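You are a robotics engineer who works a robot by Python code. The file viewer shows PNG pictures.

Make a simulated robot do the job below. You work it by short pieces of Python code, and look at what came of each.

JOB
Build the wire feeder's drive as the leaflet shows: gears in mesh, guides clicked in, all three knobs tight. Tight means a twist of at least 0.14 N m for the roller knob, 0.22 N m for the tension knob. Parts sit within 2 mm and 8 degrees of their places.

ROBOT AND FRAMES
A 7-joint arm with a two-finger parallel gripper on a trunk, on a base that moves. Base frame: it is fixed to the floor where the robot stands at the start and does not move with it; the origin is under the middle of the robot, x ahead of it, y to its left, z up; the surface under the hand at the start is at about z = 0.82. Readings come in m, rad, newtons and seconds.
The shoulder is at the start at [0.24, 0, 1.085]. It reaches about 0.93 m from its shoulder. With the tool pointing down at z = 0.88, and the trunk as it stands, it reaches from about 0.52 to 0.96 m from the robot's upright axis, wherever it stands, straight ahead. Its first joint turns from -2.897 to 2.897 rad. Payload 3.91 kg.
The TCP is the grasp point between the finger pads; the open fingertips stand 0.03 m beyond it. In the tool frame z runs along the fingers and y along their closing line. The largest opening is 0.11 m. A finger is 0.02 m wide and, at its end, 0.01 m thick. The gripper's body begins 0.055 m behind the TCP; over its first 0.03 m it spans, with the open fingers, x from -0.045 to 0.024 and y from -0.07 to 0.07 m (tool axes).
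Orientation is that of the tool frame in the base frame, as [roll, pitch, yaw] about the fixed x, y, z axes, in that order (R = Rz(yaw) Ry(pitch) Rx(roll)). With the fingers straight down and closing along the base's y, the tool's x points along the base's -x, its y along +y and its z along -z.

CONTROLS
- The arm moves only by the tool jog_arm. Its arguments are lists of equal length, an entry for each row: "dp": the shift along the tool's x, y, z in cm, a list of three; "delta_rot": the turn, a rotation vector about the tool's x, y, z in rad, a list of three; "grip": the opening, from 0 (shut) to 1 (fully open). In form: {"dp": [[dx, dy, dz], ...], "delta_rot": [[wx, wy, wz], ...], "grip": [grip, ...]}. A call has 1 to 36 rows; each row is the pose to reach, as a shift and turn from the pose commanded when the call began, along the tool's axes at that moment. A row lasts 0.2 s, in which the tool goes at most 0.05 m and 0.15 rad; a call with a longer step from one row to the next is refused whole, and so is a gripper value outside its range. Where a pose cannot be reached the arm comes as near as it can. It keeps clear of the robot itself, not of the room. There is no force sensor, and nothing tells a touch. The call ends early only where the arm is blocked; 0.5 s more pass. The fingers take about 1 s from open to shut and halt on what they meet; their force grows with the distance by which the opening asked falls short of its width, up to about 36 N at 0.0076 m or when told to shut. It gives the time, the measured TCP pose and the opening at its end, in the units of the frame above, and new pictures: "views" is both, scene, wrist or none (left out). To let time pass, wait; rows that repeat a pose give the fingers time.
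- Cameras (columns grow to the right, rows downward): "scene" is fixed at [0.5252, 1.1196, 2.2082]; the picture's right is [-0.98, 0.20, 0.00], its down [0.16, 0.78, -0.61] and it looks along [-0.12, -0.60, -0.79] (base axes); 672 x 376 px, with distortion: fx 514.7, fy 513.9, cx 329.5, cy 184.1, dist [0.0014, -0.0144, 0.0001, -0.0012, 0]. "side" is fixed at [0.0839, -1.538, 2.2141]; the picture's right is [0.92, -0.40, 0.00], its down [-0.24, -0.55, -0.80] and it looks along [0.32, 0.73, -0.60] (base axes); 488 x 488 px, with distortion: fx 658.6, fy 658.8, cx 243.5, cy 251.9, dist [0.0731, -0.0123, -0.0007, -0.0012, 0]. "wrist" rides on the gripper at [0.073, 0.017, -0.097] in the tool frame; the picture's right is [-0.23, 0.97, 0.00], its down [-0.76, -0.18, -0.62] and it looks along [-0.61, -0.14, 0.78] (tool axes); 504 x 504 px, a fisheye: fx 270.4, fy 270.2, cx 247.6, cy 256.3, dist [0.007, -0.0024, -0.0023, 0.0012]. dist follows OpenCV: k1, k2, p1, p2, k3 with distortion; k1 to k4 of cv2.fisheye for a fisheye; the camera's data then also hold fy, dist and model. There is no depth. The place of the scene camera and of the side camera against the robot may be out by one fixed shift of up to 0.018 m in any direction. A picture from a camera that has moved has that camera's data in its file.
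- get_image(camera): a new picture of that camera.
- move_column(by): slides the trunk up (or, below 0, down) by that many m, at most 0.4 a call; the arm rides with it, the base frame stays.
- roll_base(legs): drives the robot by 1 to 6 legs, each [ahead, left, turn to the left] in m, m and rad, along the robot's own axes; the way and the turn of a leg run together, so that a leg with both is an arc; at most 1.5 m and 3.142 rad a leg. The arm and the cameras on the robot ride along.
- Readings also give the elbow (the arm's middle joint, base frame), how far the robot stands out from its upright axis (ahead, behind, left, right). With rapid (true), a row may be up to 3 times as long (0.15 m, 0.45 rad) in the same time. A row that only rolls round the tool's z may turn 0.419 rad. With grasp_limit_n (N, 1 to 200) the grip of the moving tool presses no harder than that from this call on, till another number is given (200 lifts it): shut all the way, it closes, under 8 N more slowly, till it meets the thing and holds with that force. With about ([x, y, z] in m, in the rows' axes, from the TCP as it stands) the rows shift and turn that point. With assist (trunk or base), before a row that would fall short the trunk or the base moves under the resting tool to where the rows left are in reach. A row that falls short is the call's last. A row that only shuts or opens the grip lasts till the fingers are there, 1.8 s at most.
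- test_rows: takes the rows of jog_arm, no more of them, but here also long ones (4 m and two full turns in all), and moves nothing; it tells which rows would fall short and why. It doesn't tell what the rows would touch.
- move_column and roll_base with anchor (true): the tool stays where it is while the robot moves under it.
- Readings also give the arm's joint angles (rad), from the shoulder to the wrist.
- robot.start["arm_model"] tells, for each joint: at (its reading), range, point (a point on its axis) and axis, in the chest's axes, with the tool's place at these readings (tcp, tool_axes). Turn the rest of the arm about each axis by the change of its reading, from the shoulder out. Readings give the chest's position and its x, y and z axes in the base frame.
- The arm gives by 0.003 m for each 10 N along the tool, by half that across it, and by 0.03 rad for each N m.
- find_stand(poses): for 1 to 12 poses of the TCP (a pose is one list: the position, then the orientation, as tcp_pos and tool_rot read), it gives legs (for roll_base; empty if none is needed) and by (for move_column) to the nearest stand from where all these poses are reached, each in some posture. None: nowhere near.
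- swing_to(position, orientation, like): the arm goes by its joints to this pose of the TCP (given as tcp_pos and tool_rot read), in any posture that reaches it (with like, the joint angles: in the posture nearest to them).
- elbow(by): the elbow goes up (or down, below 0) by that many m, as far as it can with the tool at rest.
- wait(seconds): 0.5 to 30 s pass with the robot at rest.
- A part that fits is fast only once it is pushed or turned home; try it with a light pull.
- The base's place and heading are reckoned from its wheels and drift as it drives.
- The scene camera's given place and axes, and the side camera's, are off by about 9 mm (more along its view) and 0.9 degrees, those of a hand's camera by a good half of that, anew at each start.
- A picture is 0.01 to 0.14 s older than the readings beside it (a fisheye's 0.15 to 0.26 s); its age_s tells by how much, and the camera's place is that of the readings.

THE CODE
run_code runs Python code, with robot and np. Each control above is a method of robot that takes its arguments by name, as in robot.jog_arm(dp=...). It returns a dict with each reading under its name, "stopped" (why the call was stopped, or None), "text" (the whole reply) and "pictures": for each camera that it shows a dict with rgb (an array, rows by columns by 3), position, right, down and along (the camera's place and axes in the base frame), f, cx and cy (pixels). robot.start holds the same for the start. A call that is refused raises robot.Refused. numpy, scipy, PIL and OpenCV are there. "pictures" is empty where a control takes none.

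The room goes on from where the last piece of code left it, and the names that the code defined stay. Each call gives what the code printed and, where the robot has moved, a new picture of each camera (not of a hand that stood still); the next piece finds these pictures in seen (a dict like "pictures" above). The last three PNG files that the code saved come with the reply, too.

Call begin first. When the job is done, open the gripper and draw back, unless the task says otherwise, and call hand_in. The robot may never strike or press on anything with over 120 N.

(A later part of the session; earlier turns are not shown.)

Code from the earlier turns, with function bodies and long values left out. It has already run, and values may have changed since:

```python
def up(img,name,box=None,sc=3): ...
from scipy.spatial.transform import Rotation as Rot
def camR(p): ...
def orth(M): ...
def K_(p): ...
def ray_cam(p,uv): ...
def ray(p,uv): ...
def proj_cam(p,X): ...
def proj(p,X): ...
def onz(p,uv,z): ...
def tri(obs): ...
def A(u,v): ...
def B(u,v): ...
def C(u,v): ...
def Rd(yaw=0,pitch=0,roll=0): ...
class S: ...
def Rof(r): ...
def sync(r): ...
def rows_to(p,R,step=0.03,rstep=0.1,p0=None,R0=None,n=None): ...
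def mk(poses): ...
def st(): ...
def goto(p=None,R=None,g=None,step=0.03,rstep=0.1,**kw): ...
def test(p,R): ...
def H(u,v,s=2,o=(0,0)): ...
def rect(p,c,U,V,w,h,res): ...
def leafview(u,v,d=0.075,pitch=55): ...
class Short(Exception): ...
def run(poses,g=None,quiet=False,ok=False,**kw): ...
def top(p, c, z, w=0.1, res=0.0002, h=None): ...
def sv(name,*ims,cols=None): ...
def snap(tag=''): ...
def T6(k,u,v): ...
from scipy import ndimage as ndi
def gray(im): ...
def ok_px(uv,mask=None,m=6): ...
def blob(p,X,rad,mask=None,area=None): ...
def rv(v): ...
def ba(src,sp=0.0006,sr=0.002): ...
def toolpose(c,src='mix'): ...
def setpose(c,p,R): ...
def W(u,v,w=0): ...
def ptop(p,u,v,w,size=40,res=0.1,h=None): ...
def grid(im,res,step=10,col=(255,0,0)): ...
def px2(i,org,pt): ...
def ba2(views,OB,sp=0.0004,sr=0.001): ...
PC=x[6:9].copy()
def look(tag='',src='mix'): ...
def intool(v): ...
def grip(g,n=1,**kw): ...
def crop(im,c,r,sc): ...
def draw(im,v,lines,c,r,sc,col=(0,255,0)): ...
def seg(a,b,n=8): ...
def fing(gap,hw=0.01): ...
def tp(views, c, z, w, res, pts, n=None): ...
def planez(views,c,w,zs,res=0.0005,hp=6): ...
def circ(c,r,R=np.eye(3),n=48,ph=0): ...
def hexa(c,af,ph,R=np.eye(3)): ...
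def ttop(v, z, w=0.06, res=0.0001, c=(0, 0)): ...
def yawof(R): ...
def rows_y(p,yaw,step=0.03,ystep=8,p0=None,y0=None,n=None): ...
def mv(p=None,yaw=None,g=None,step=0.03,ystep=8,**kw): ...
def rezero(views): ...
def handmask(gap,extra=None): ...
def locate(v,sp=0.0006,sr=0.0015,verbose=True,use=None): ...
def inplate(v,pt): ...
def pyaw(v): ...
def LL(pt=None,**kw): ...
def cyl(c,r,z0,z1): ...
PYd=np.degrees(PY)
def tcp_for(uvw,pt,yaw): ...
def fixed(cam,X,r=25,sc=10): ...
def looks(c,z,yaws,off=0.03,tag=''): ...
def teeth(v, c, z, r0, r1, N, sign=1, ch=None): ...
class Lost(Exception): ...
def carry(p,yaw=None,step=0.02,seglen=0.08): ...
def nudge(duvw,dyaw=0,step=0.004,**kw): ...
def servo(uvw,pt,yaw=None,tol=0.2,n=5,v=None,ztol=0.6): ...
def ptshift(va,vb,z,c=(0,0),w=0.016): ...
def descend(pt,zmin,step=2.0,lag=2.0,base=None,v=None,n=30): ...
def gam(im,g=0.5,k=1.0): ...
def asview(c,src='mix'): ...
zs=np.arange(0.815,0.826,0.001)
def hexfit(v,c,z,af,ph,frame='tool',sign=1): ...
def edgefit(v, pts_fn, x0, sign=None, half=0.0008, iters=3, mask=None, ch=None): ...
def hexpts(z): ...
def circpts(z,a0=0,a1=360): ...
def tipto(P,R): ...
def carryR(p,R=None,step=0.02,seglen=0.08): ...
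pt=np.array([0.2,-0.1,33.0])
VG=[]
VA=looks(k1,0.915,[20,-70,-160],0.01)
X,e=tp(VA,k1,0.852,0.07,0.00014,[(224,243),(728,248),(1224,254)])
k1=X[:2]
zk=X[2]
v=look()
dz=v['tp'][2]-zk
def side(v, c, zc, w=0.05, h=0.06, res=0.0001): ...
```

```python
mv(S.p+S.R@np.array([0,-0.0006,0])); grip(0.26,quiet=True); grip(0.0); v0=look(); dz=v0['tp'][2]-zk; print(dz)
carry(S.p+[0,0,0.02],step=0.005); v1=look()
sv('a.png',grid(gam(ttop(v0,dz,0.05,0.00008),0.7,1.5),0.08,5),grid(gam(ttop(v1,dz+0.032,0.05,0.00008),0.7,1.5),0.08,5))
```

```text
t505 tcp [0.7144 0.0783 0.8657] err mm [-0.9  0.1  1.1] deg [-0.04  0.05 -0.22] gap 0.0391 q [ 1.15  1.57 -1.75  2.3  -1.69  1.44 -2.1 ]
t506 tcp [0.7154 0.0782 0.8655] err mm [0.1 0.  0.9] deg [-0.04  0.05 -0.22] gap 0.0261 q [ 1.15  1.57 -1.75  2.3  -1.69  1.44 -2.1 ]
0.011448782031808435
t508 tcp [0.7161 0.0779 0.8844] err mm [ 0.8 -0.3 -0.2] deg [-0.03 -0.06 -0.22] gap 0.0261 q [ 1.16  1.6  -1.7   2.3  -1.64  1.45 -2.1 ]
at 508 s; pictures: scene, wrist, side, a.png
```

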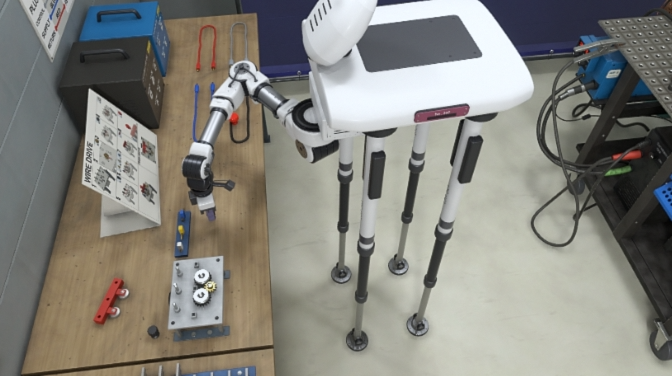

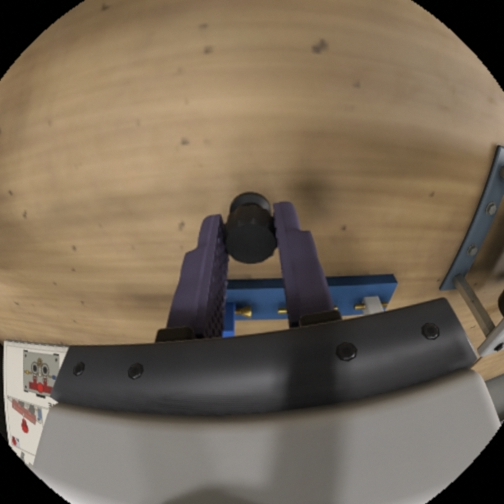

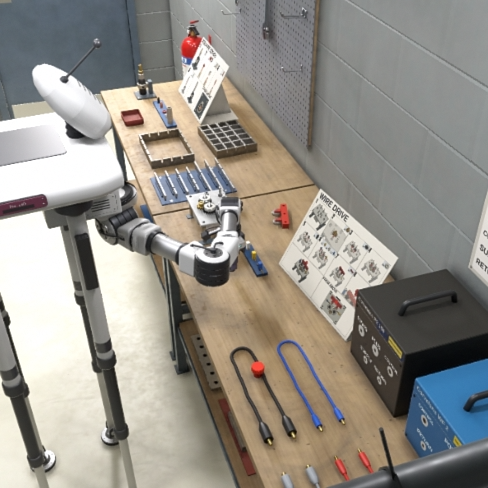

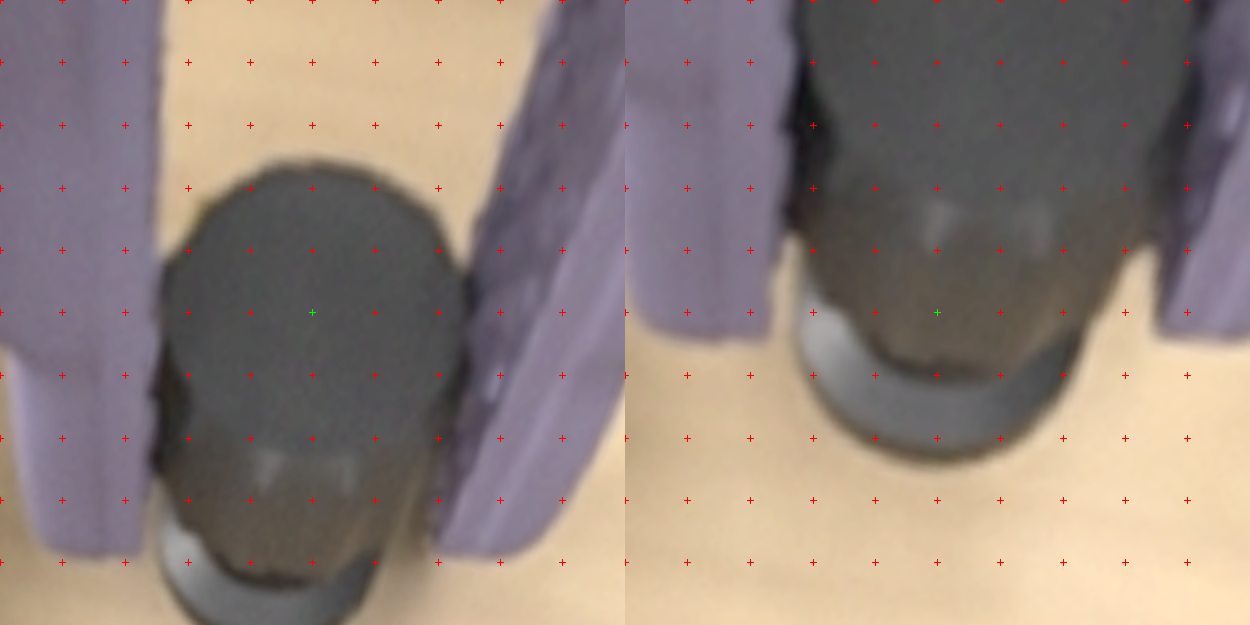

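```python
pt=np.array([0,-0.1,44.5]); S.held=[cyl((0,0),0.014,0.011,0.046)]
carry([0.69,0.14,0.93])
carry([0.68,0.21,1.015],step=0.012,seglen=0.04)
carry(tcp_for((-18,-30,54),pt,6.5))
mv(None,60); print(S.r["joints allow a turn about the tool's z of"]); v=LL(pt)
nudge(np.array([-18,-30,41])-inplate(v,pt)); v=servo((-18,-30,39.5),pt,None,tol=0.4,n=4,ztol=1.2)
sv('a.png',crop(v['rgb'],(250,220),120,3),grid(gam(ttop(v,0.0445,0.072),0.8,1.2),0.1,5))
```

```text
t510 tcp [0.6898 0.1395 0.9305] err mm [-0.2 -0.5  0.5] deg [ 0.08  0.07 -0.22] gap 0.0261 q [ 1.01  1.65 -1.58  2.38 -1.52  1.5  -1.89]
t514 tcp [0.6797 0.2117 1.015 ] err mm [-0.3  1.7  0. ] deg [-0.03 -0.06 -0.22] gap 0.0261 q [ 0.8   1.77 -1.37  2.31 -1.29  1.58 -1.72]
t516 tcp [0.7419 0.3427 1.0051] err mm [ 0.9  0.2 -2.9] deg [-0.04  0.05 -0.22] gap 0.0261 q [ 0.38  1.78 -1.5   1.93 -1.35  1.56 -1.7 ]
t518 tcp [0.741  0.3423 1.0074] err mm [ 0.  -0.2 -0.6] deg [-0.39 -0.21 -0.03] gap 0.0261 q [ 0.37  1.72 -1.46  1.93 -1.39  1.63 -2.62]
[5.76, -0.349]
  loc [0, 1, 2, 3, 6] res px 0.21 true-cmd [-0.65  0.33 -0.88] [-0.35 -0.14 -0.08]
  part at [-18.48 -29.94  53.12] yaw 64.44 tilt [ 0.14 -0.35]
  loc [0, 1, 2, 3, 6] res px 0.22 true-cmd [-0.72  0.31  0.14] [-0.39 -0.1  -0.18]
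  part at [-18.08 -30.05  42.02] yaw 64.35 tilt [ 0.1  -0.39]
  loc [0, 1, 2, 3, 6] res px 0.18 true-cmd [-0.61  1.21 -0.4 ] [-0.38 -0.07 -0.15]
  part at [-17.99 -29.08  38.96] yaw 64.38 tilt [ 0.06 -0.38]
  loc [0, 1, 2, 3, 6] res px 0.25 true-cmd [-0.74  1.11 -1.  ] [-0.37 -0.08 -0.16]
  part at [-18.11 -30.1   38.9 ] yaw 64.36 tilt [ 0.08 -0.37]
at 522 s; pictures: scene, wrist, side, a.png
```

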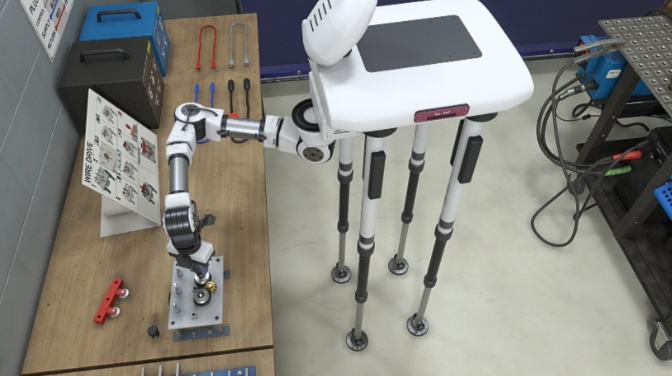

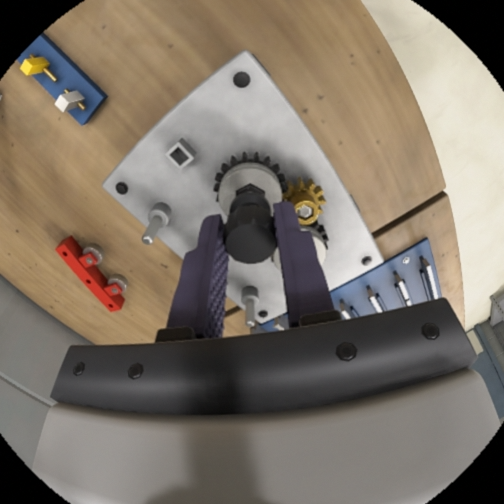

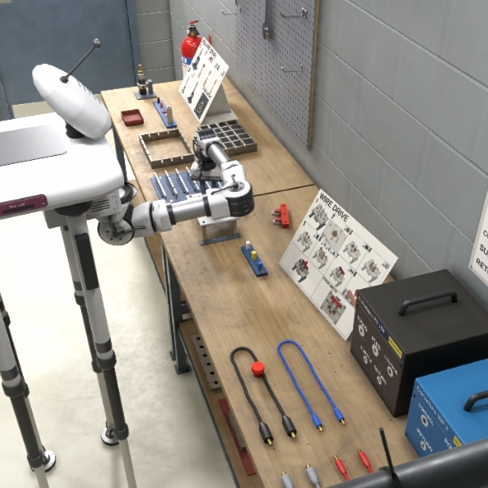

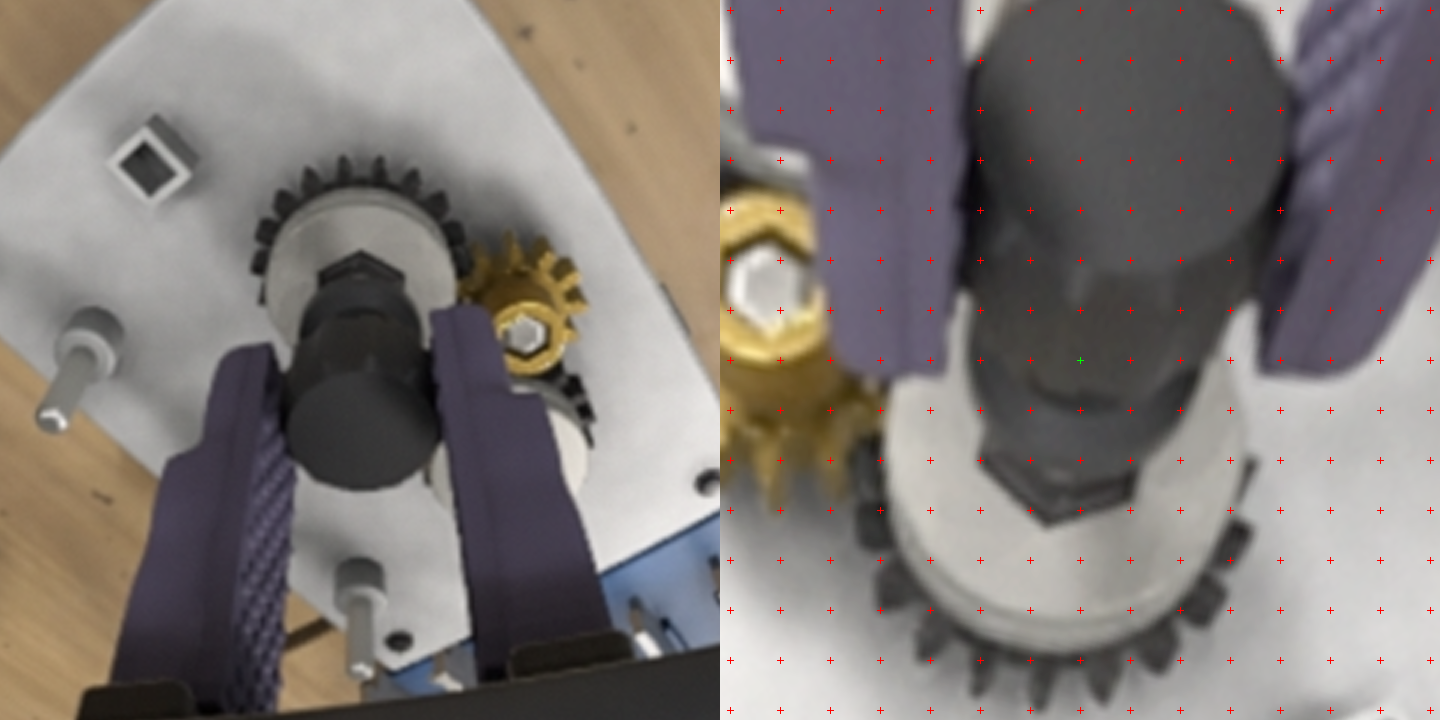

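```python
vk0=v
v=descend(pt,20,1.2,1.8,-0.7,v)
sv('a.png',grid(gam(ttop(vk0,0.03,0.06),0.8,1.2),0.1,5),grid(gam(ttop(v,0.03,0.06),0.8,1.2),0.1,5))
```

```text
loc [0, 1, 2, 3, 6] res px 0.21 true-cmd [-0.73  1.14 -0.93] [-0.36 -0.06 -0.14]
  part at [-18.12 -30.07  37.77] yaw 64.39 tilt [ 0.06 -0.36]
  loc [0, 1, 2, 3, 6] res px 0.18 true-cmd [-0.3   0.58 -0.27] [-0.38 -0.1  -0.17]
  part at [-17.61 -30.6   37.23] yaw 64.36 tilt [ 0.1  -0.38]
  loc [0, 1, 2, 3, 6] res px 0.23 true-cmd [-0.38  0.71  0.1 ] [-0.36 -0.06 -0.16]
  part at [-17.74 -30.47  36.4 ] yaw 64.36 tilt [ 0.06 -0.36]
  loc [0, 1, 2, 3, 6] res px 0.28 true-cmd [-0.46  0.63 -0.94] [-0.34 -0.08 -0.18]
  part at [-17.8  -30.54  34.16] yaw 64.35 tilt [ 0.08 -0.34]
  loc [0, 1, 2, 3, 6] res px 0.27 true-cmd [-0.42  0.64  0.4 ] [-0.33 -0.1  -0.17]
  part at [-17.75 -30.51  34.3 ] yaw 64.36 tilt [ 0.1  -0.33]
  loc [0, 1, 2, 3, 6] res px 0.34 true-cmd [-0.49  0.65 -0.5 ] [-0.34 -0.1  -0.16]
  part at [-17.81 -30.52  32.2 ] yaw 64.36 tilt [ 0.1  -0.34]
  loc [0, 1, 2, 3, 6] res px 0.28 true-cmd [-0.36  0.83 -0.23] [-0.31  0.17 -0.11]
  part at [-17.91 -30.32  31.27] yaw 64.41 tilt [-0.17 -0.31]
  loc [0, 1, 3, 6] res px 0.14 true-cmd [-0.86  0.66 -0.24] [-0.18  0.14 -0.12]
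  part at [-18.38 -30.44  30.06] yaw 64.41 tilt [-0.14 -0.18]
  loc [0, 1, 3, 6] res px 0.16 true-cmd [-0.93  0.66  0.97] [-0.17  0.07 -0.13]
  part at [-18.4  -30.43  30.07] yaw 64.39 tilt [-0.07 -0.17]
  loc [0, 1, 3, 6] res px 0.14 true-cmd [-0.86  0.61  2.16] [-0.11  0.14 -0.11]
  part at [-18.38 -30.42  30.06] yaw 64.41 tilt [-0.14 -0.11]
  blocked
at 532 s; pictures: scene, wrist, side, a.png
```

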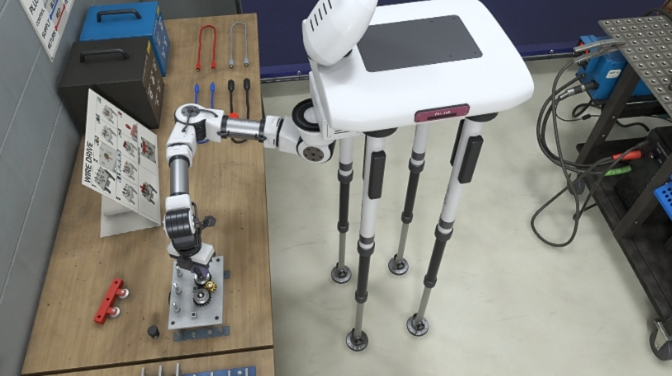

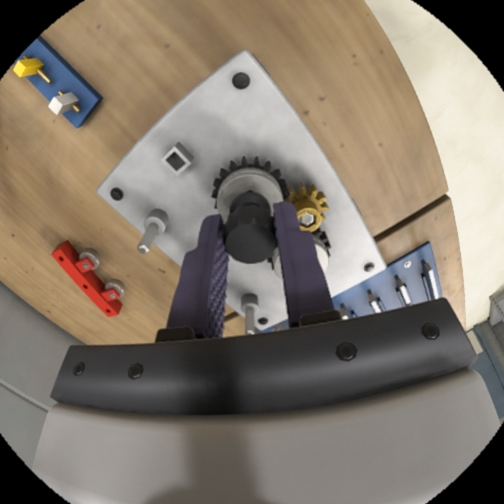

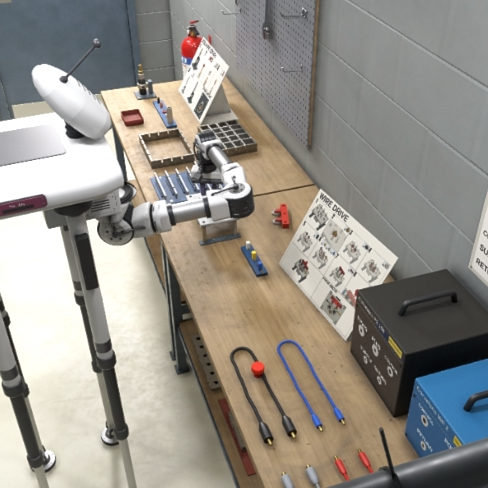

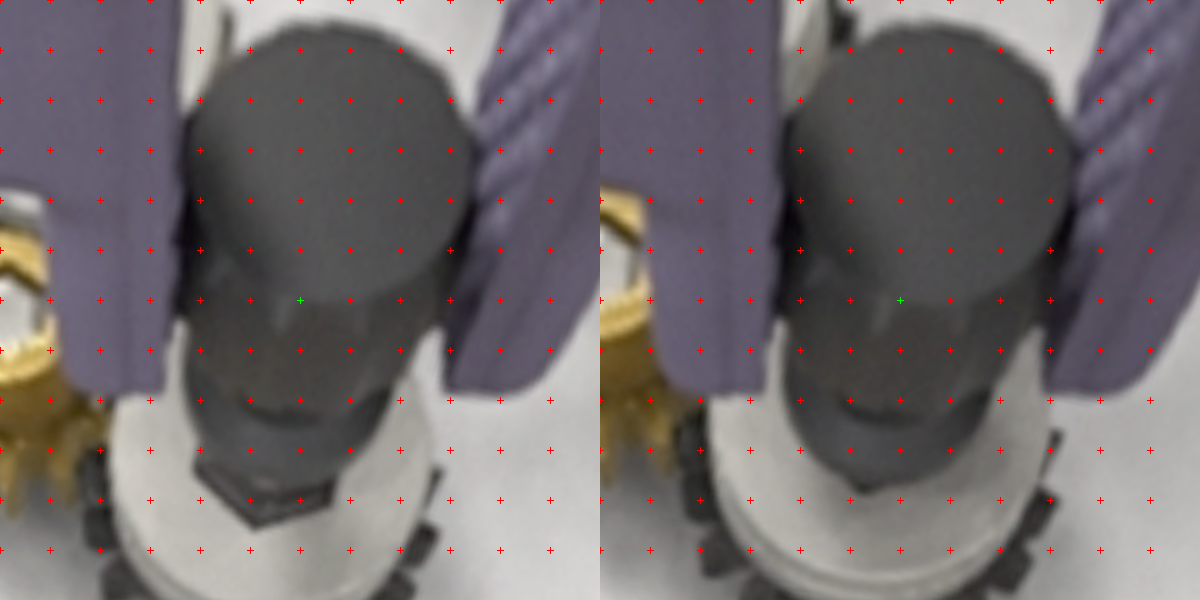

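```python
S.R=rv(np.radians([-0.15,-0.06,0]))@S.R
def knobstate(v):
    return inplate(v,pt),(v['tp']-v['cp'])*1000,np.degrees(Rot.from_matrix(v['tR']@v['cR'].T).as_rotvec())
def turn(dyaw,dzmm=0,ystep=6,show=True):
    mv(S.p+[0,0,dzmm/1000],S.yaw+dyaw,ystep=ystep,quiet=True); v=locate(look(src='meas'),verbose=False)
    a,b,c=knobstate(v)
    if show: print('yaw %.0f'%S.yaw,'n',v['nb'],'knob',a.round(2),'lag',b.round(2),'rot',c.round(2),'gap',v['gap'])
    return v
VK=[]
for i in range(10):
    v=turn(-30); VK.append(v)
    a,b,c=knobstate(v)
    if b[2]<0.8: nudge((0,0,-(1.6-b[2])))
    if c[2]>0.9: break
sv('a.png',*[gam(ttop(w,0.03,0.06,0.00017),0.7,1.5) for w in VK],cols=5)
```

```text
yaw 30 n 5 knob [-18.51 -30.12  29.59] lag [-0.93  0.99  1.69] rot [-0.15  0.14  0.  ] gap 0.0261
yaw 0 n 5 knob [-18.45 -29.9   29.27] lag [-0.66  1.14  1.37] rot [-0.04  0.32  0.16] gap 0.0261
yaw -30 n 6 knob [-18.27 -29.79  29.12] lag [-0.52  1.14  1.22] rot [ 0.06  0.2  -0.02] gap 0.0261
yaw -60 n 3 knob [-18.07 -29.69  28.92] lag [-0.25  1.09  1.02] rot [0.18 0.23 0.15] gap 0.0261
yaw -90 n 4 knob [-17.87 -29.61  29.33] lag [-0.14  0.95  1.43] rot [ 0.39  0.08 -0.11] gap 0.0261
yaw -120 n 4 knob [-17.58 -29.73  29.07] lag [0.17 0.84 1.17] rot [0.27 0.13 0.08] gap 0.0261
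yaw -150 n 5 knob [-17.56 -29.79  28.92] lag [-0.14  0.71  1.02] rot [ 0.31 -0.23  0.08] gap 0.0261
yaw -180 n 7 knob [-17.55 -30.07  28.77] lag [-0.29  0.48  0.87] rot [ 0.24 -0.35 -0.01] gap 0.0261
yaw -210 n 5 knob [-17.54 -30.3   28.47] lag [-0.28  0.42  0.57] rot [ 0.03 -0.26 -0.01] gap 0.026
yaw -240 n 4 knob [-17.72 -30.39  28.59] lag [-0.44  0.38  1.72] rot [ 0.04 -0.18 -0.03] gap 0.026
at 551 s; pictures: scene, wrist, side, a.png
```

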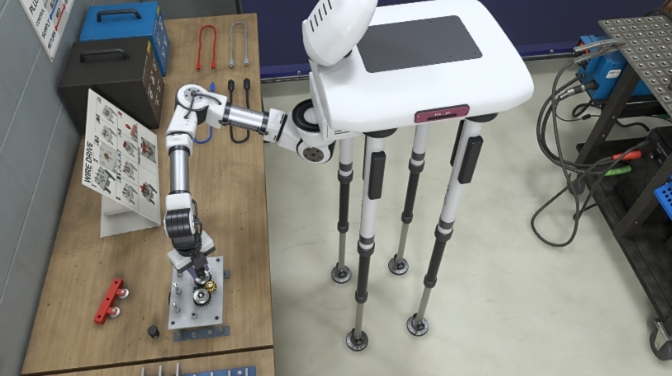

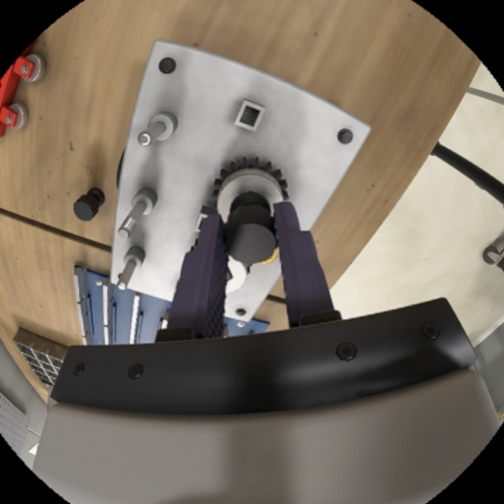

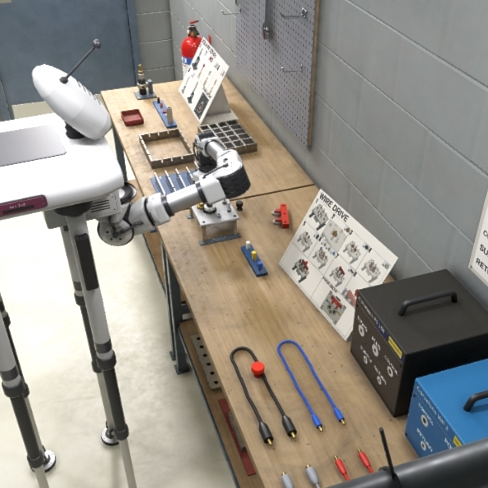

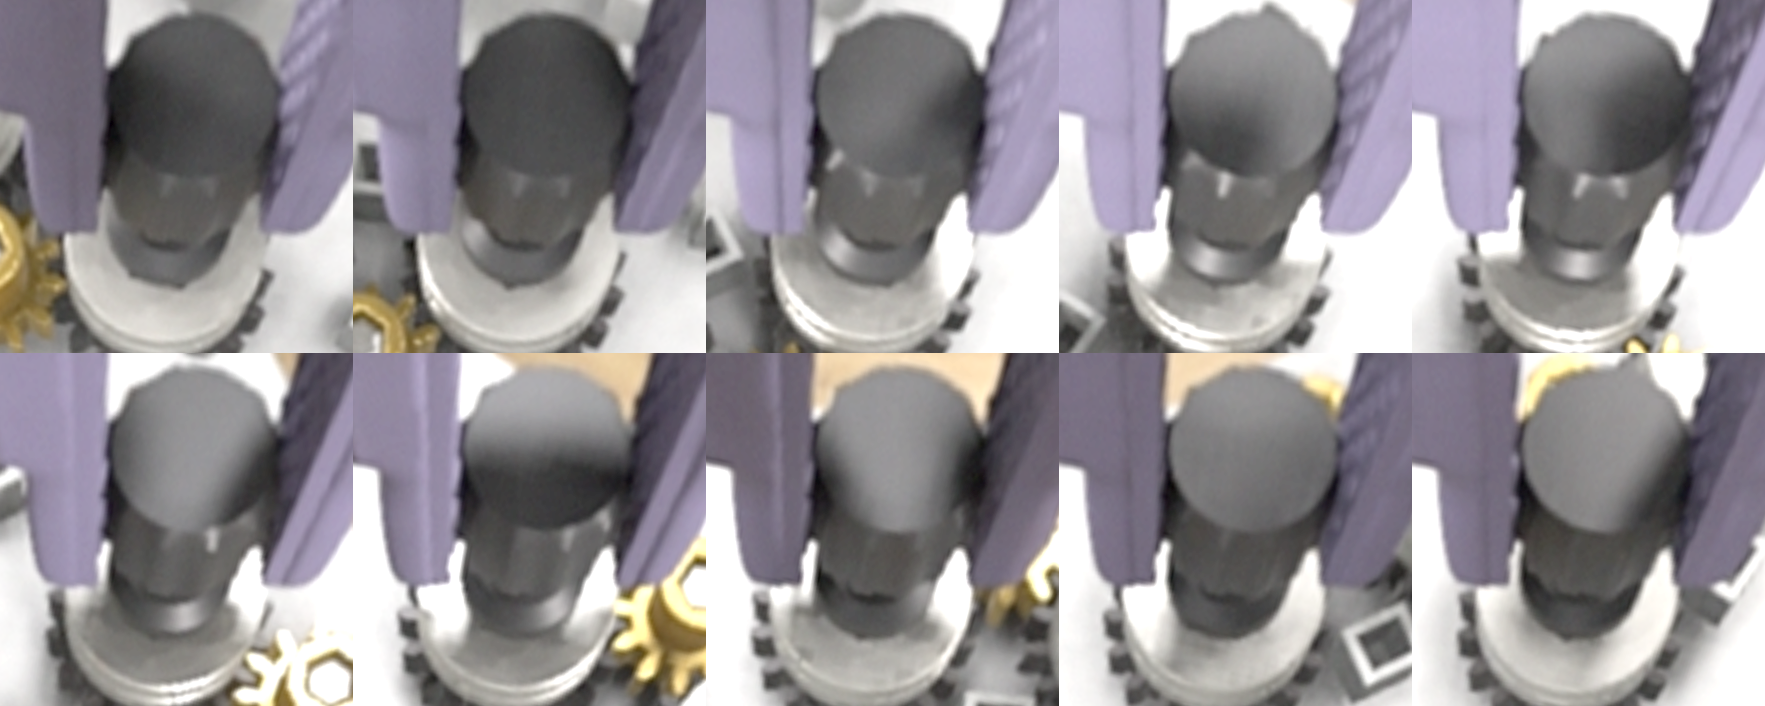

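```python
nudge((0,0,3.7)); v=locate(look(src='meas'),verbose=False); print(*[x.round(2) for x in knobstate(v)])
nudge((0,0,-2.0)); v=locate(look(src='meas'),verbose=False); print(*[x.round(2) for x in knobstate(v)])
def knobtop(v,c,w0,r=12.0):
    # height of the knob's top from the far rim of its top face (axis known)
    X=W(c[0],c[1],0); d=X[:2]-v['position'][:2]; a0=np.degrees(np.arctan2(d[1],d[0]))
    fn0=circpts(0,a0-45,a0+45)
    def fn(x):
        P,Nn=fn0([X[0],X[1],r/1000]); P[:,2]=x[0]; return P,Nn
    m=handmask(v['gap'])
    x,e,n=edgefit(v,fn,[W(0,0,w0)[2]],sign=1,half=0.002,mask=m); x,e,n=edgefit(v,fn,x,sign=1,mask=m)
    return (x[0]-PC[2])*1000,e,n
def rewind(c,y0,gopen,wt=None):
    grip(gopen,quiet=True); mv(None,y0,ystep=20,quiet=True)
    v=locate(look(src='meas'),verbose=False)
    for i in range(3):
        t=inplate(v,(0,0,0)); e=np.array([c[0],c[1],t[2] if wt is None else wt])-t
        if np.hypot(e[0],e[1])<0.5 and abs(e[2])<1: break
        nudge(e); v=locate(look(src='meas'),verbose=False)
    print('rewound',inplate(v,(0,0,0)).round(2),'knob top',np.round(knobtop(v,c,S.ktop),2)); return v
S.ktop=61.5; cR=(-18,-30)
v=rewind(cR,60,0.31)
sv('a.png',grid(gam(ptop(v,-18,-30,S.ktop,60,0.1),0.7,1.5),0.1,5),crop(v['rgb'],(250,220),60,5))
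```

```text
[-17.73 -30.39  28.63] [-0.45  0.41 -1.94] [ 0.   -0.18 -0.06]
[-17.71 -30.4   28.62] [-0.45  0.35  0.05] [ 0.07 -0.2  -0.04]
rewound [-18.17 -30.36  72.47] knob top [61.74  0.15 57.  ]
at 557 s; pictures: scene, wrist, side, a.png
```

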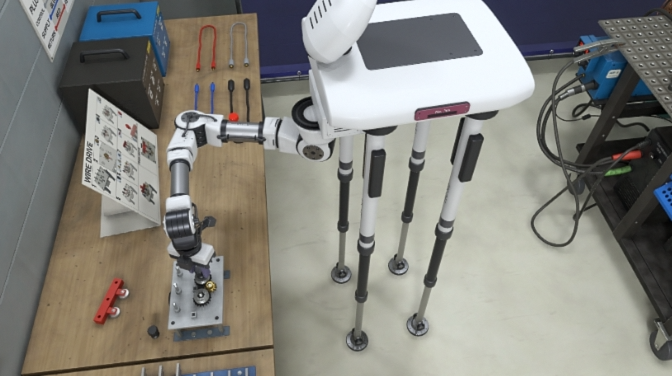

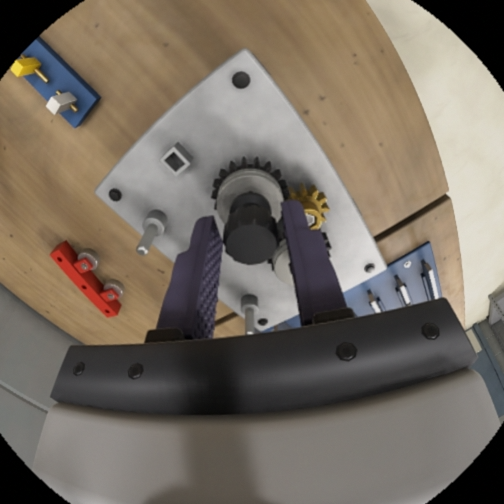

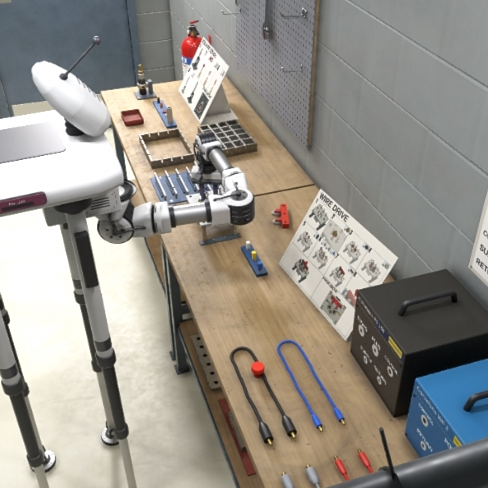

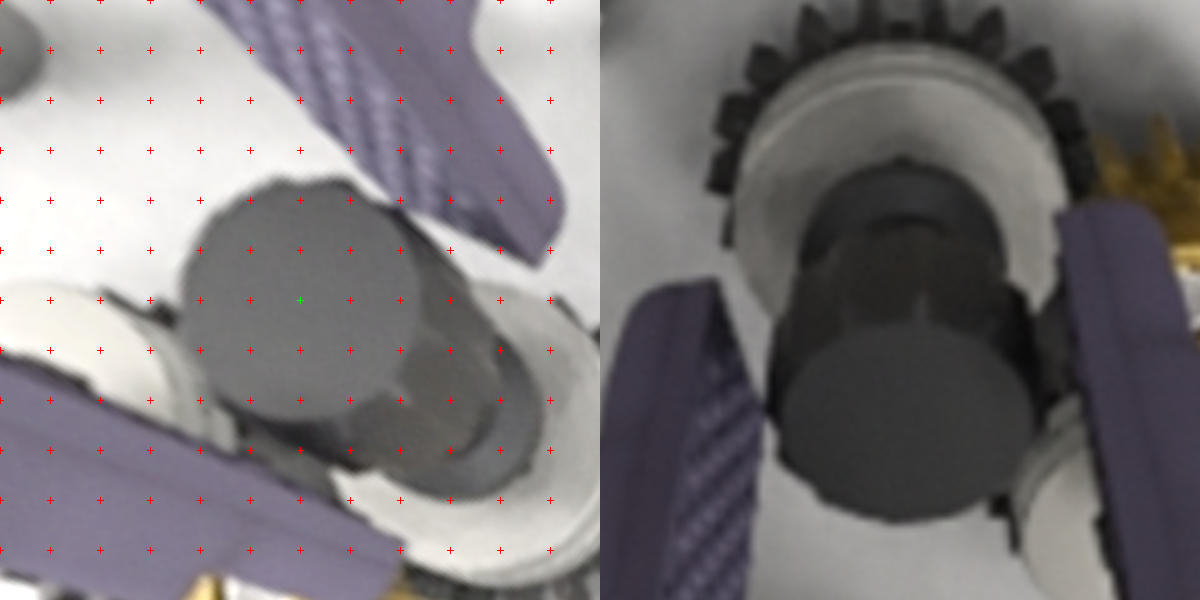

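```python
def stroke(c,F,n=10,dy=-30,stop=0.55,pitch=1.5,gpre=0.26):
    grip(gpre,quiet=True); grip(0.0,quiet=True,grasp_limit_n=F); robot.wait(seconds=0.5)
    v=locate(look(src='meas'),verbose=False); out=[v]; print('closed',inplate(v,(0,0,0)).round(2),*[x.round(2) for x in knobstate(v)[1:]],v['gap'])
    for i in range(n):
        v=turn(dy,pitch*dy/360,show=False); out.append(v); a,b,cc=knobstate(v)
        print('yaw %.0f n%d'%(S.yaw,v['nb']),'tcp',inplate(v,(0,0,0)).round(2),'lag',b.round(2),'twist %.2f'%cc[2],'gap',v['gap'],'top %.2f'%knobtop(v,c,S.ktop)[0])
        S.ktop+=pitch*dy/360
        if cc[2]>stop: return out,True
    return out,False
S.ktop=61.7
for k in range(2):
    out,t=stroke(cR,18)
    if t: break
    v=rewind(cR,60,0.31); S.ktop=knobtop(v,cR,S.ktop)[0]
```

```text
closed [-18.42 -30.27  72.46] [-0.91  0.63 -0.6 ] [ 0.27  0.05 -0.07] 0.0262
yaw 30 n5 tcp [-18.29 -29.85  72.03] lag [-0.74  1.04 -0.91] twist 0.07 gap 0.0262 top 61.49
yaw 0 n5 tcp [-18.15 -29.69  71.81] lag [-0.59  1.19 -1.01] twist -0.14 gap 0.0262 top 61.24
yaw -30 n6 tcp [-17.92 -29.81  71.58] lag [-0.38  1.06 -1.11] twist 0.07 gap 0.0262 top 61.18
yaw -60 n3 tcp [-17.86 -29.8   71.34] lag [-0.31  1.05 -1.22] twist 0.06 gap 0.0262 top 61.23
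yaw -90 n2 tcp [-17.92 -30.    71.68] lag [-0.39  0.86 -0.76] twist -0.38 gap 0.0262 top 61.30
yaw -120 n3 tcp [-17.36 -30.15  71.93] lag [ 0.15  0.67 -0.38] twist 0.13 gap 0.0262 top 61.31
yaw -150 n5 tcp [-17.85 -30.06  71.36] lag [-0.32  0.8  -0.83] twist 0.09 gap 0.0262 top 60.94
yaw -180 n7 tcp [-17.88 -30.29  71.2 ] lag [-0.38  0.57 -0.86] twist -0.19 gap 0.0262 top 60.74
yaw -210 n5 tcp [-17.83 -30.21  70.85] lag [-0.31  0.65 -1.09] twist -0.16 gap 0.0262 top 60.20
yaw -240 n4 tcp [-17.99 -30.22  70.98] lag [-0.48  0.65 -0.83] twist -0.00 gap 0.0262 top 60.78
rewound [-17.61 -29.6   72.07] knob top [60.63  0.15 56.  ]
closed [-18.07 -29.42  72.13] [-0.49  0.92  0.31] [ 0.31 -0.1  -0.03] 0.0262
yaw 30 n5 tcp [-17.63 -29.33  71.67] lag [-0.04  0.97 -0.02] twist -0.09 gap 0.0262 top 60.50
yaw 0 n5 tcp [-17.29 -29.67  71.33] lag [ 0.27  0.61 -0.24] twist 0.03 gap 0.0262 top 60.14
yaw -30 n6 tcp [-17.22 -30.15  71.16] lag [ 0.3   0.12 -0.28] twist -0.26 gap 0.0262 top 60.02
yaw -60 n3 tcp [-17.26 -30.51  70.95] lag [ 0.24 -0.23 -0.36] twist -0.01 gap 0.0262 top 60.02
yaw -90 n3 tcp [-17.39 -30.73  71.32] lag [ 0.09 -0.44  0.13] twist 0.07 gap 0.0262 top 60.19
yaw -120 n3 tcp [-17.63 -31.04  71.51] lag [-0.18 -0.73  0.45] twist -0.00 gap 0.0262 top 60.29
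yaw -150 n6 tcp [-18.39 -30.66  70.87] lag [-0.91 -0.29 -0.07] twist -0.29 gap 0.0262 top 59.74
yaw -180 n7 tcp [-18.7  -30.39  70.79] lag [-1.18  0.   -0.03] twist 0.19 gap 0.0262 top 59.66
yaw -210 n5 tcp [-18.55 -29.95  70.47] lag [-1.01  0.43 -0.22] twist -0.15 gap 0.0262 top 59.15
yaw -240 n4 tcp [-18.38 -29.52  70.63] lag [-0.8   0.84  0.07] twist -0.18 gap 0.0262 top 60.22
rewound [-17.58 -29.33  70.8 ] knob top [59.62  0.15 57.  ]
at 613 s; pictures: scene, wrist, side
```

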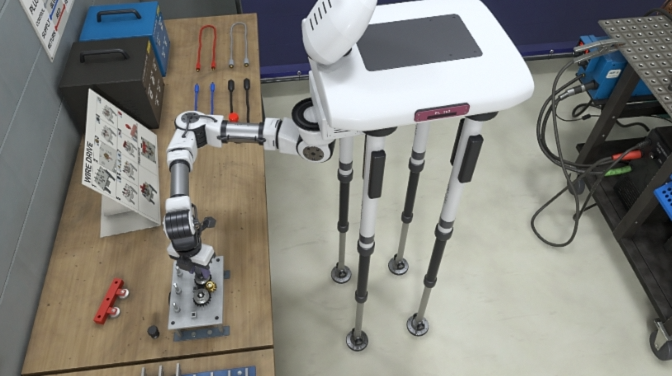

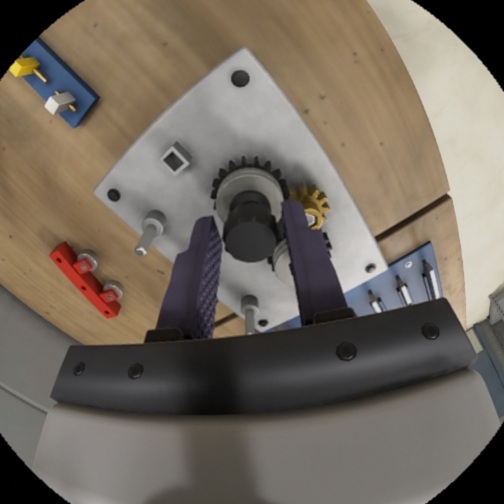

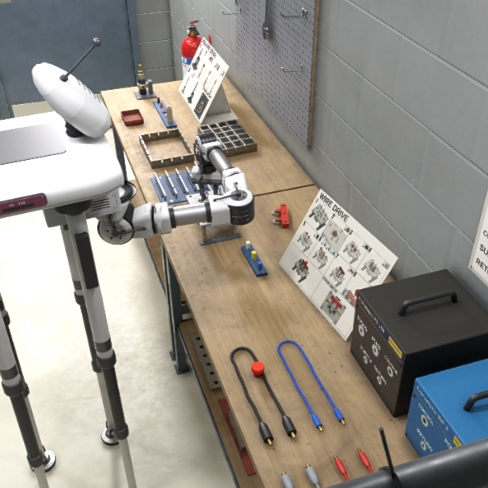

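```python
for k in range(3):
    out,t=stroke(cR,18,pitch=1.25,stop=0.4)
    if t: break
    v=rewind(cR,60,0.31); S.ktop=knobtop(v,cR,S.ktop)[0]
sv('a.png',*[gam(ttop(w,0.03,0.06,0.00017),0.7,1.5) for w in out[-10:]],cols=5)
```

```text
closed [-18.15 -29.78  70.76] [-0.28  0.64  0.19] [ 0.19  0.23 -0.18] 0.0263
yaw 30 n5 tcp [-18.08 -29.66  70.3 ] lag [-0.2   0.76 -0.16] twist -0.21 gap 0.0263 top 59.25
yaw 0 n5 tcp [-17.74 -29.72  70.07] lag [ 0.13  0.67 -0.28] twist 0.01 gap 0.0263 top 59.14
yaw -30 n6 tcp [-17.65 -30.01  69.91] lag [ 0.2   0.38 -0.34] twist 0.00 gap 0.0263 top 59.09
yaw -60 n3 tcp [-17.71 -30.28  69.61] lag [ 0.12  0.11 -0.54] twist -0.10 gap 0.0263 top 59.02
yaw -90 n3 tcp [-17.54 -30.33  70.06] lag [0.29 0.05 0.01] twist 0.11 gap 0.0263 top 59.26
yaw -120 n4 tcp [-17.32 -29.55  69.74] lag [ 0.56  0.81 -0.2 ] twist 0.00 gap 0.0262 top 58.88
yaw -150 n5 tcp [-18.12 -30.27  69.67] lag [-0.29  0.16 -0.17] twist 0.35 gap 0.0262 top 58.87
yaw -180 n7 tcp [-17.67 -30.28  69.51] lag [ 0.16  0.11 -0.22] twist 0.49 gap 0.0262 top 58.83
at 631 s; pictures: scene, wrist, side, a.png
```

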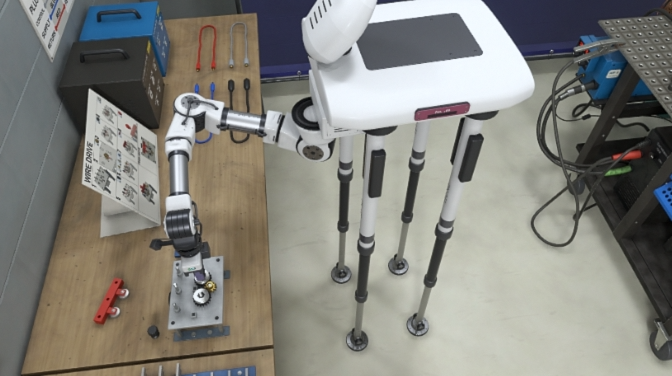

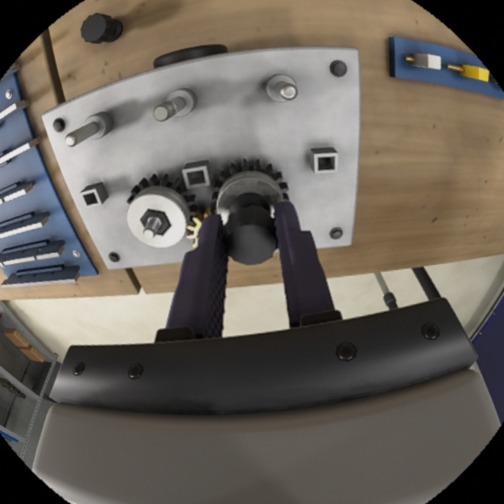

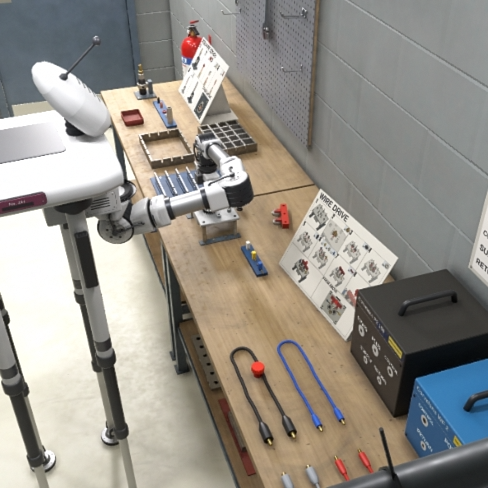

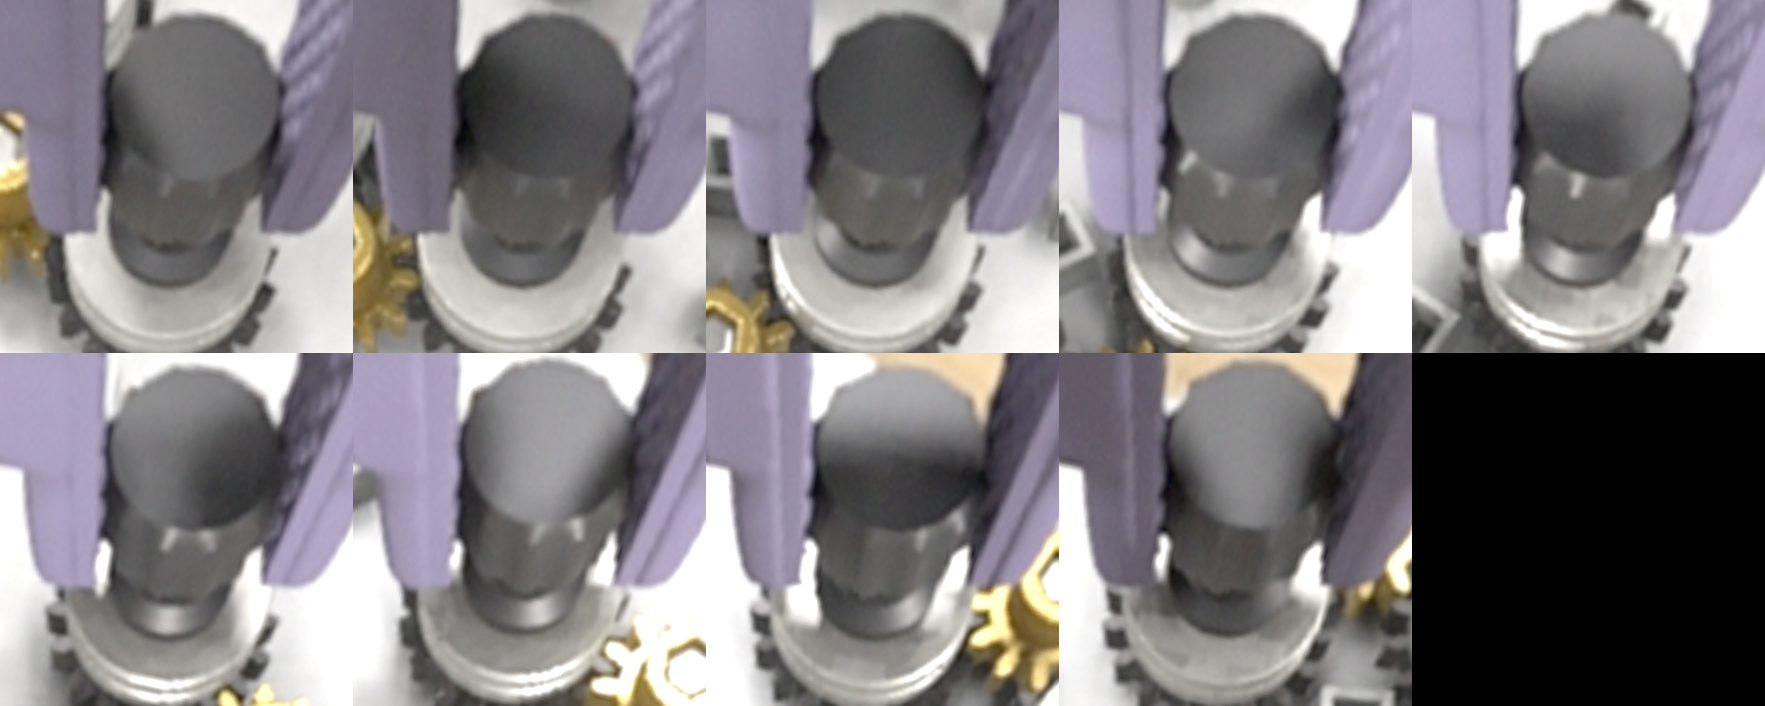

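```python
def ribphase(v,c,w,r=12.5,N=12,span=60):
    X=W(c[0],c[1],w); d=X[:2]-v['position'][:2]; a0=np.arctan2(d[1],d[0]); a=a0+np.radians(np.arange(-span,span,1.))
    rs=np.linspace(r-1.2,r+1.2,25)/1000; P=X+rs[:,None,None]*np.c_[np.cos(a),np.sin(a),0*a][None]
    uv=proj(v,P.reshape(-1,3)).reshape(25,-1,2); g=ndi.map_coordinates(gray(v['rgb']),[uv[...,1],uv[...,0]],order=3)
    d=np.clip(ndi.gaussian_filter1d(g,1.5,axis=0,order=1,mode='nearest'),0,None)**2+1e-6; rr=(d*rs[:,None]).sum(0)/d.sum(0)*1000
    rr=rr-np.polyval(np.polyfit(a,rr,3),a); f=(rr*np.hanning(len(a))*np.exp(1j*N*a)).sum()/np.hanning(len(a)).sum()*2
    return round(np.degrees(np.angle(f))/N%(360/N),1),round(abs(f),2)
print([ribphase(w,cR,58.8) for w in out])
o2=[]
for i in range(6):
    v=turn(-5,0,ystep=2.5,show=False); o2.append(v); a,b,cc=knobstate(v)
    print('yaw %.0f n%d'%(S.yaw,v['nb']),'tcp',inplate(v,(0,0,0)).round(2),'lag',b.round(2),'twist %.2f'%cc[2],'gap',v['gap'],'top %.2f'%knobtop(v,cR,58.8)[0],ribphase(v,cR,58.8))
sv('a.png',*[grid(gam(ptop(w,-18,-30,58.8,50,0.1),0.7,1.5),0.1,5) for w in o2],cols=3)
```

```text
[(np.float64(12.8), np.float64(0.1)), (np.float64(10.5), np.float64(0.09)), (np.float64(12.2), np.float64(0.06)), (np.float64(11.7), np.float64(0.07)), (np.float64(10.4), np.float64(0.15)), (np.float64(12.7), np.float64(0.09)), (np.float64(23.6), np.float64(0.07)), (np.float64(8.2), np.float64(0.1)), (np.float64(12.4), np.float64(0.08))]
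yaw -185 n7 tcp [-17.67 -30.32  69.43] lag [ 0.15  0.07 -0.3 ] twist 0.65 gap 0.0263 top 58.85 (np.float64(12.0), np.float64(0.05))
yaw -190 n7 tcp [-17.53 -30.4   69.36] lag [ 0.29 -0.02 -0.37] twist 0.20 gap 0.0259 top 58.77 (np.float64(13.0), np.float64(0.06))
yaw -195 n7 tcp [-17.65 -30.41  69.37] lag [ 0.17 -0.02 -0.36] twist 0.30 gap 0.026 top 58.84 (np.float64(13.8), np.float64(0.09))
yaw -200 n5 tcp [-18.   -30.22  69.29] lag [-0.17  0.19 -0.44] twist 0.63 gap 0.0258 top 58.70 (np.float64(0.5), np.float64(0.02))
yaw -205 n6 tcp [-17.96 -30.31  69.16] lag [-0.13  0.1  -0.57] twist 0.49 gap 0.0259 top 58.43 (np.float64(12.0), np.float64(0.05))
yaw -210 n4 tcp [-18.26 -30.14  69.24] lag [-0.42  0.29 -0.49] twist 0.56 gap 0.026 top 58.59 (np.float64(13.1), np.float64(0.2))
at 638 s; pictures: scene, wrist, side, a.png
```

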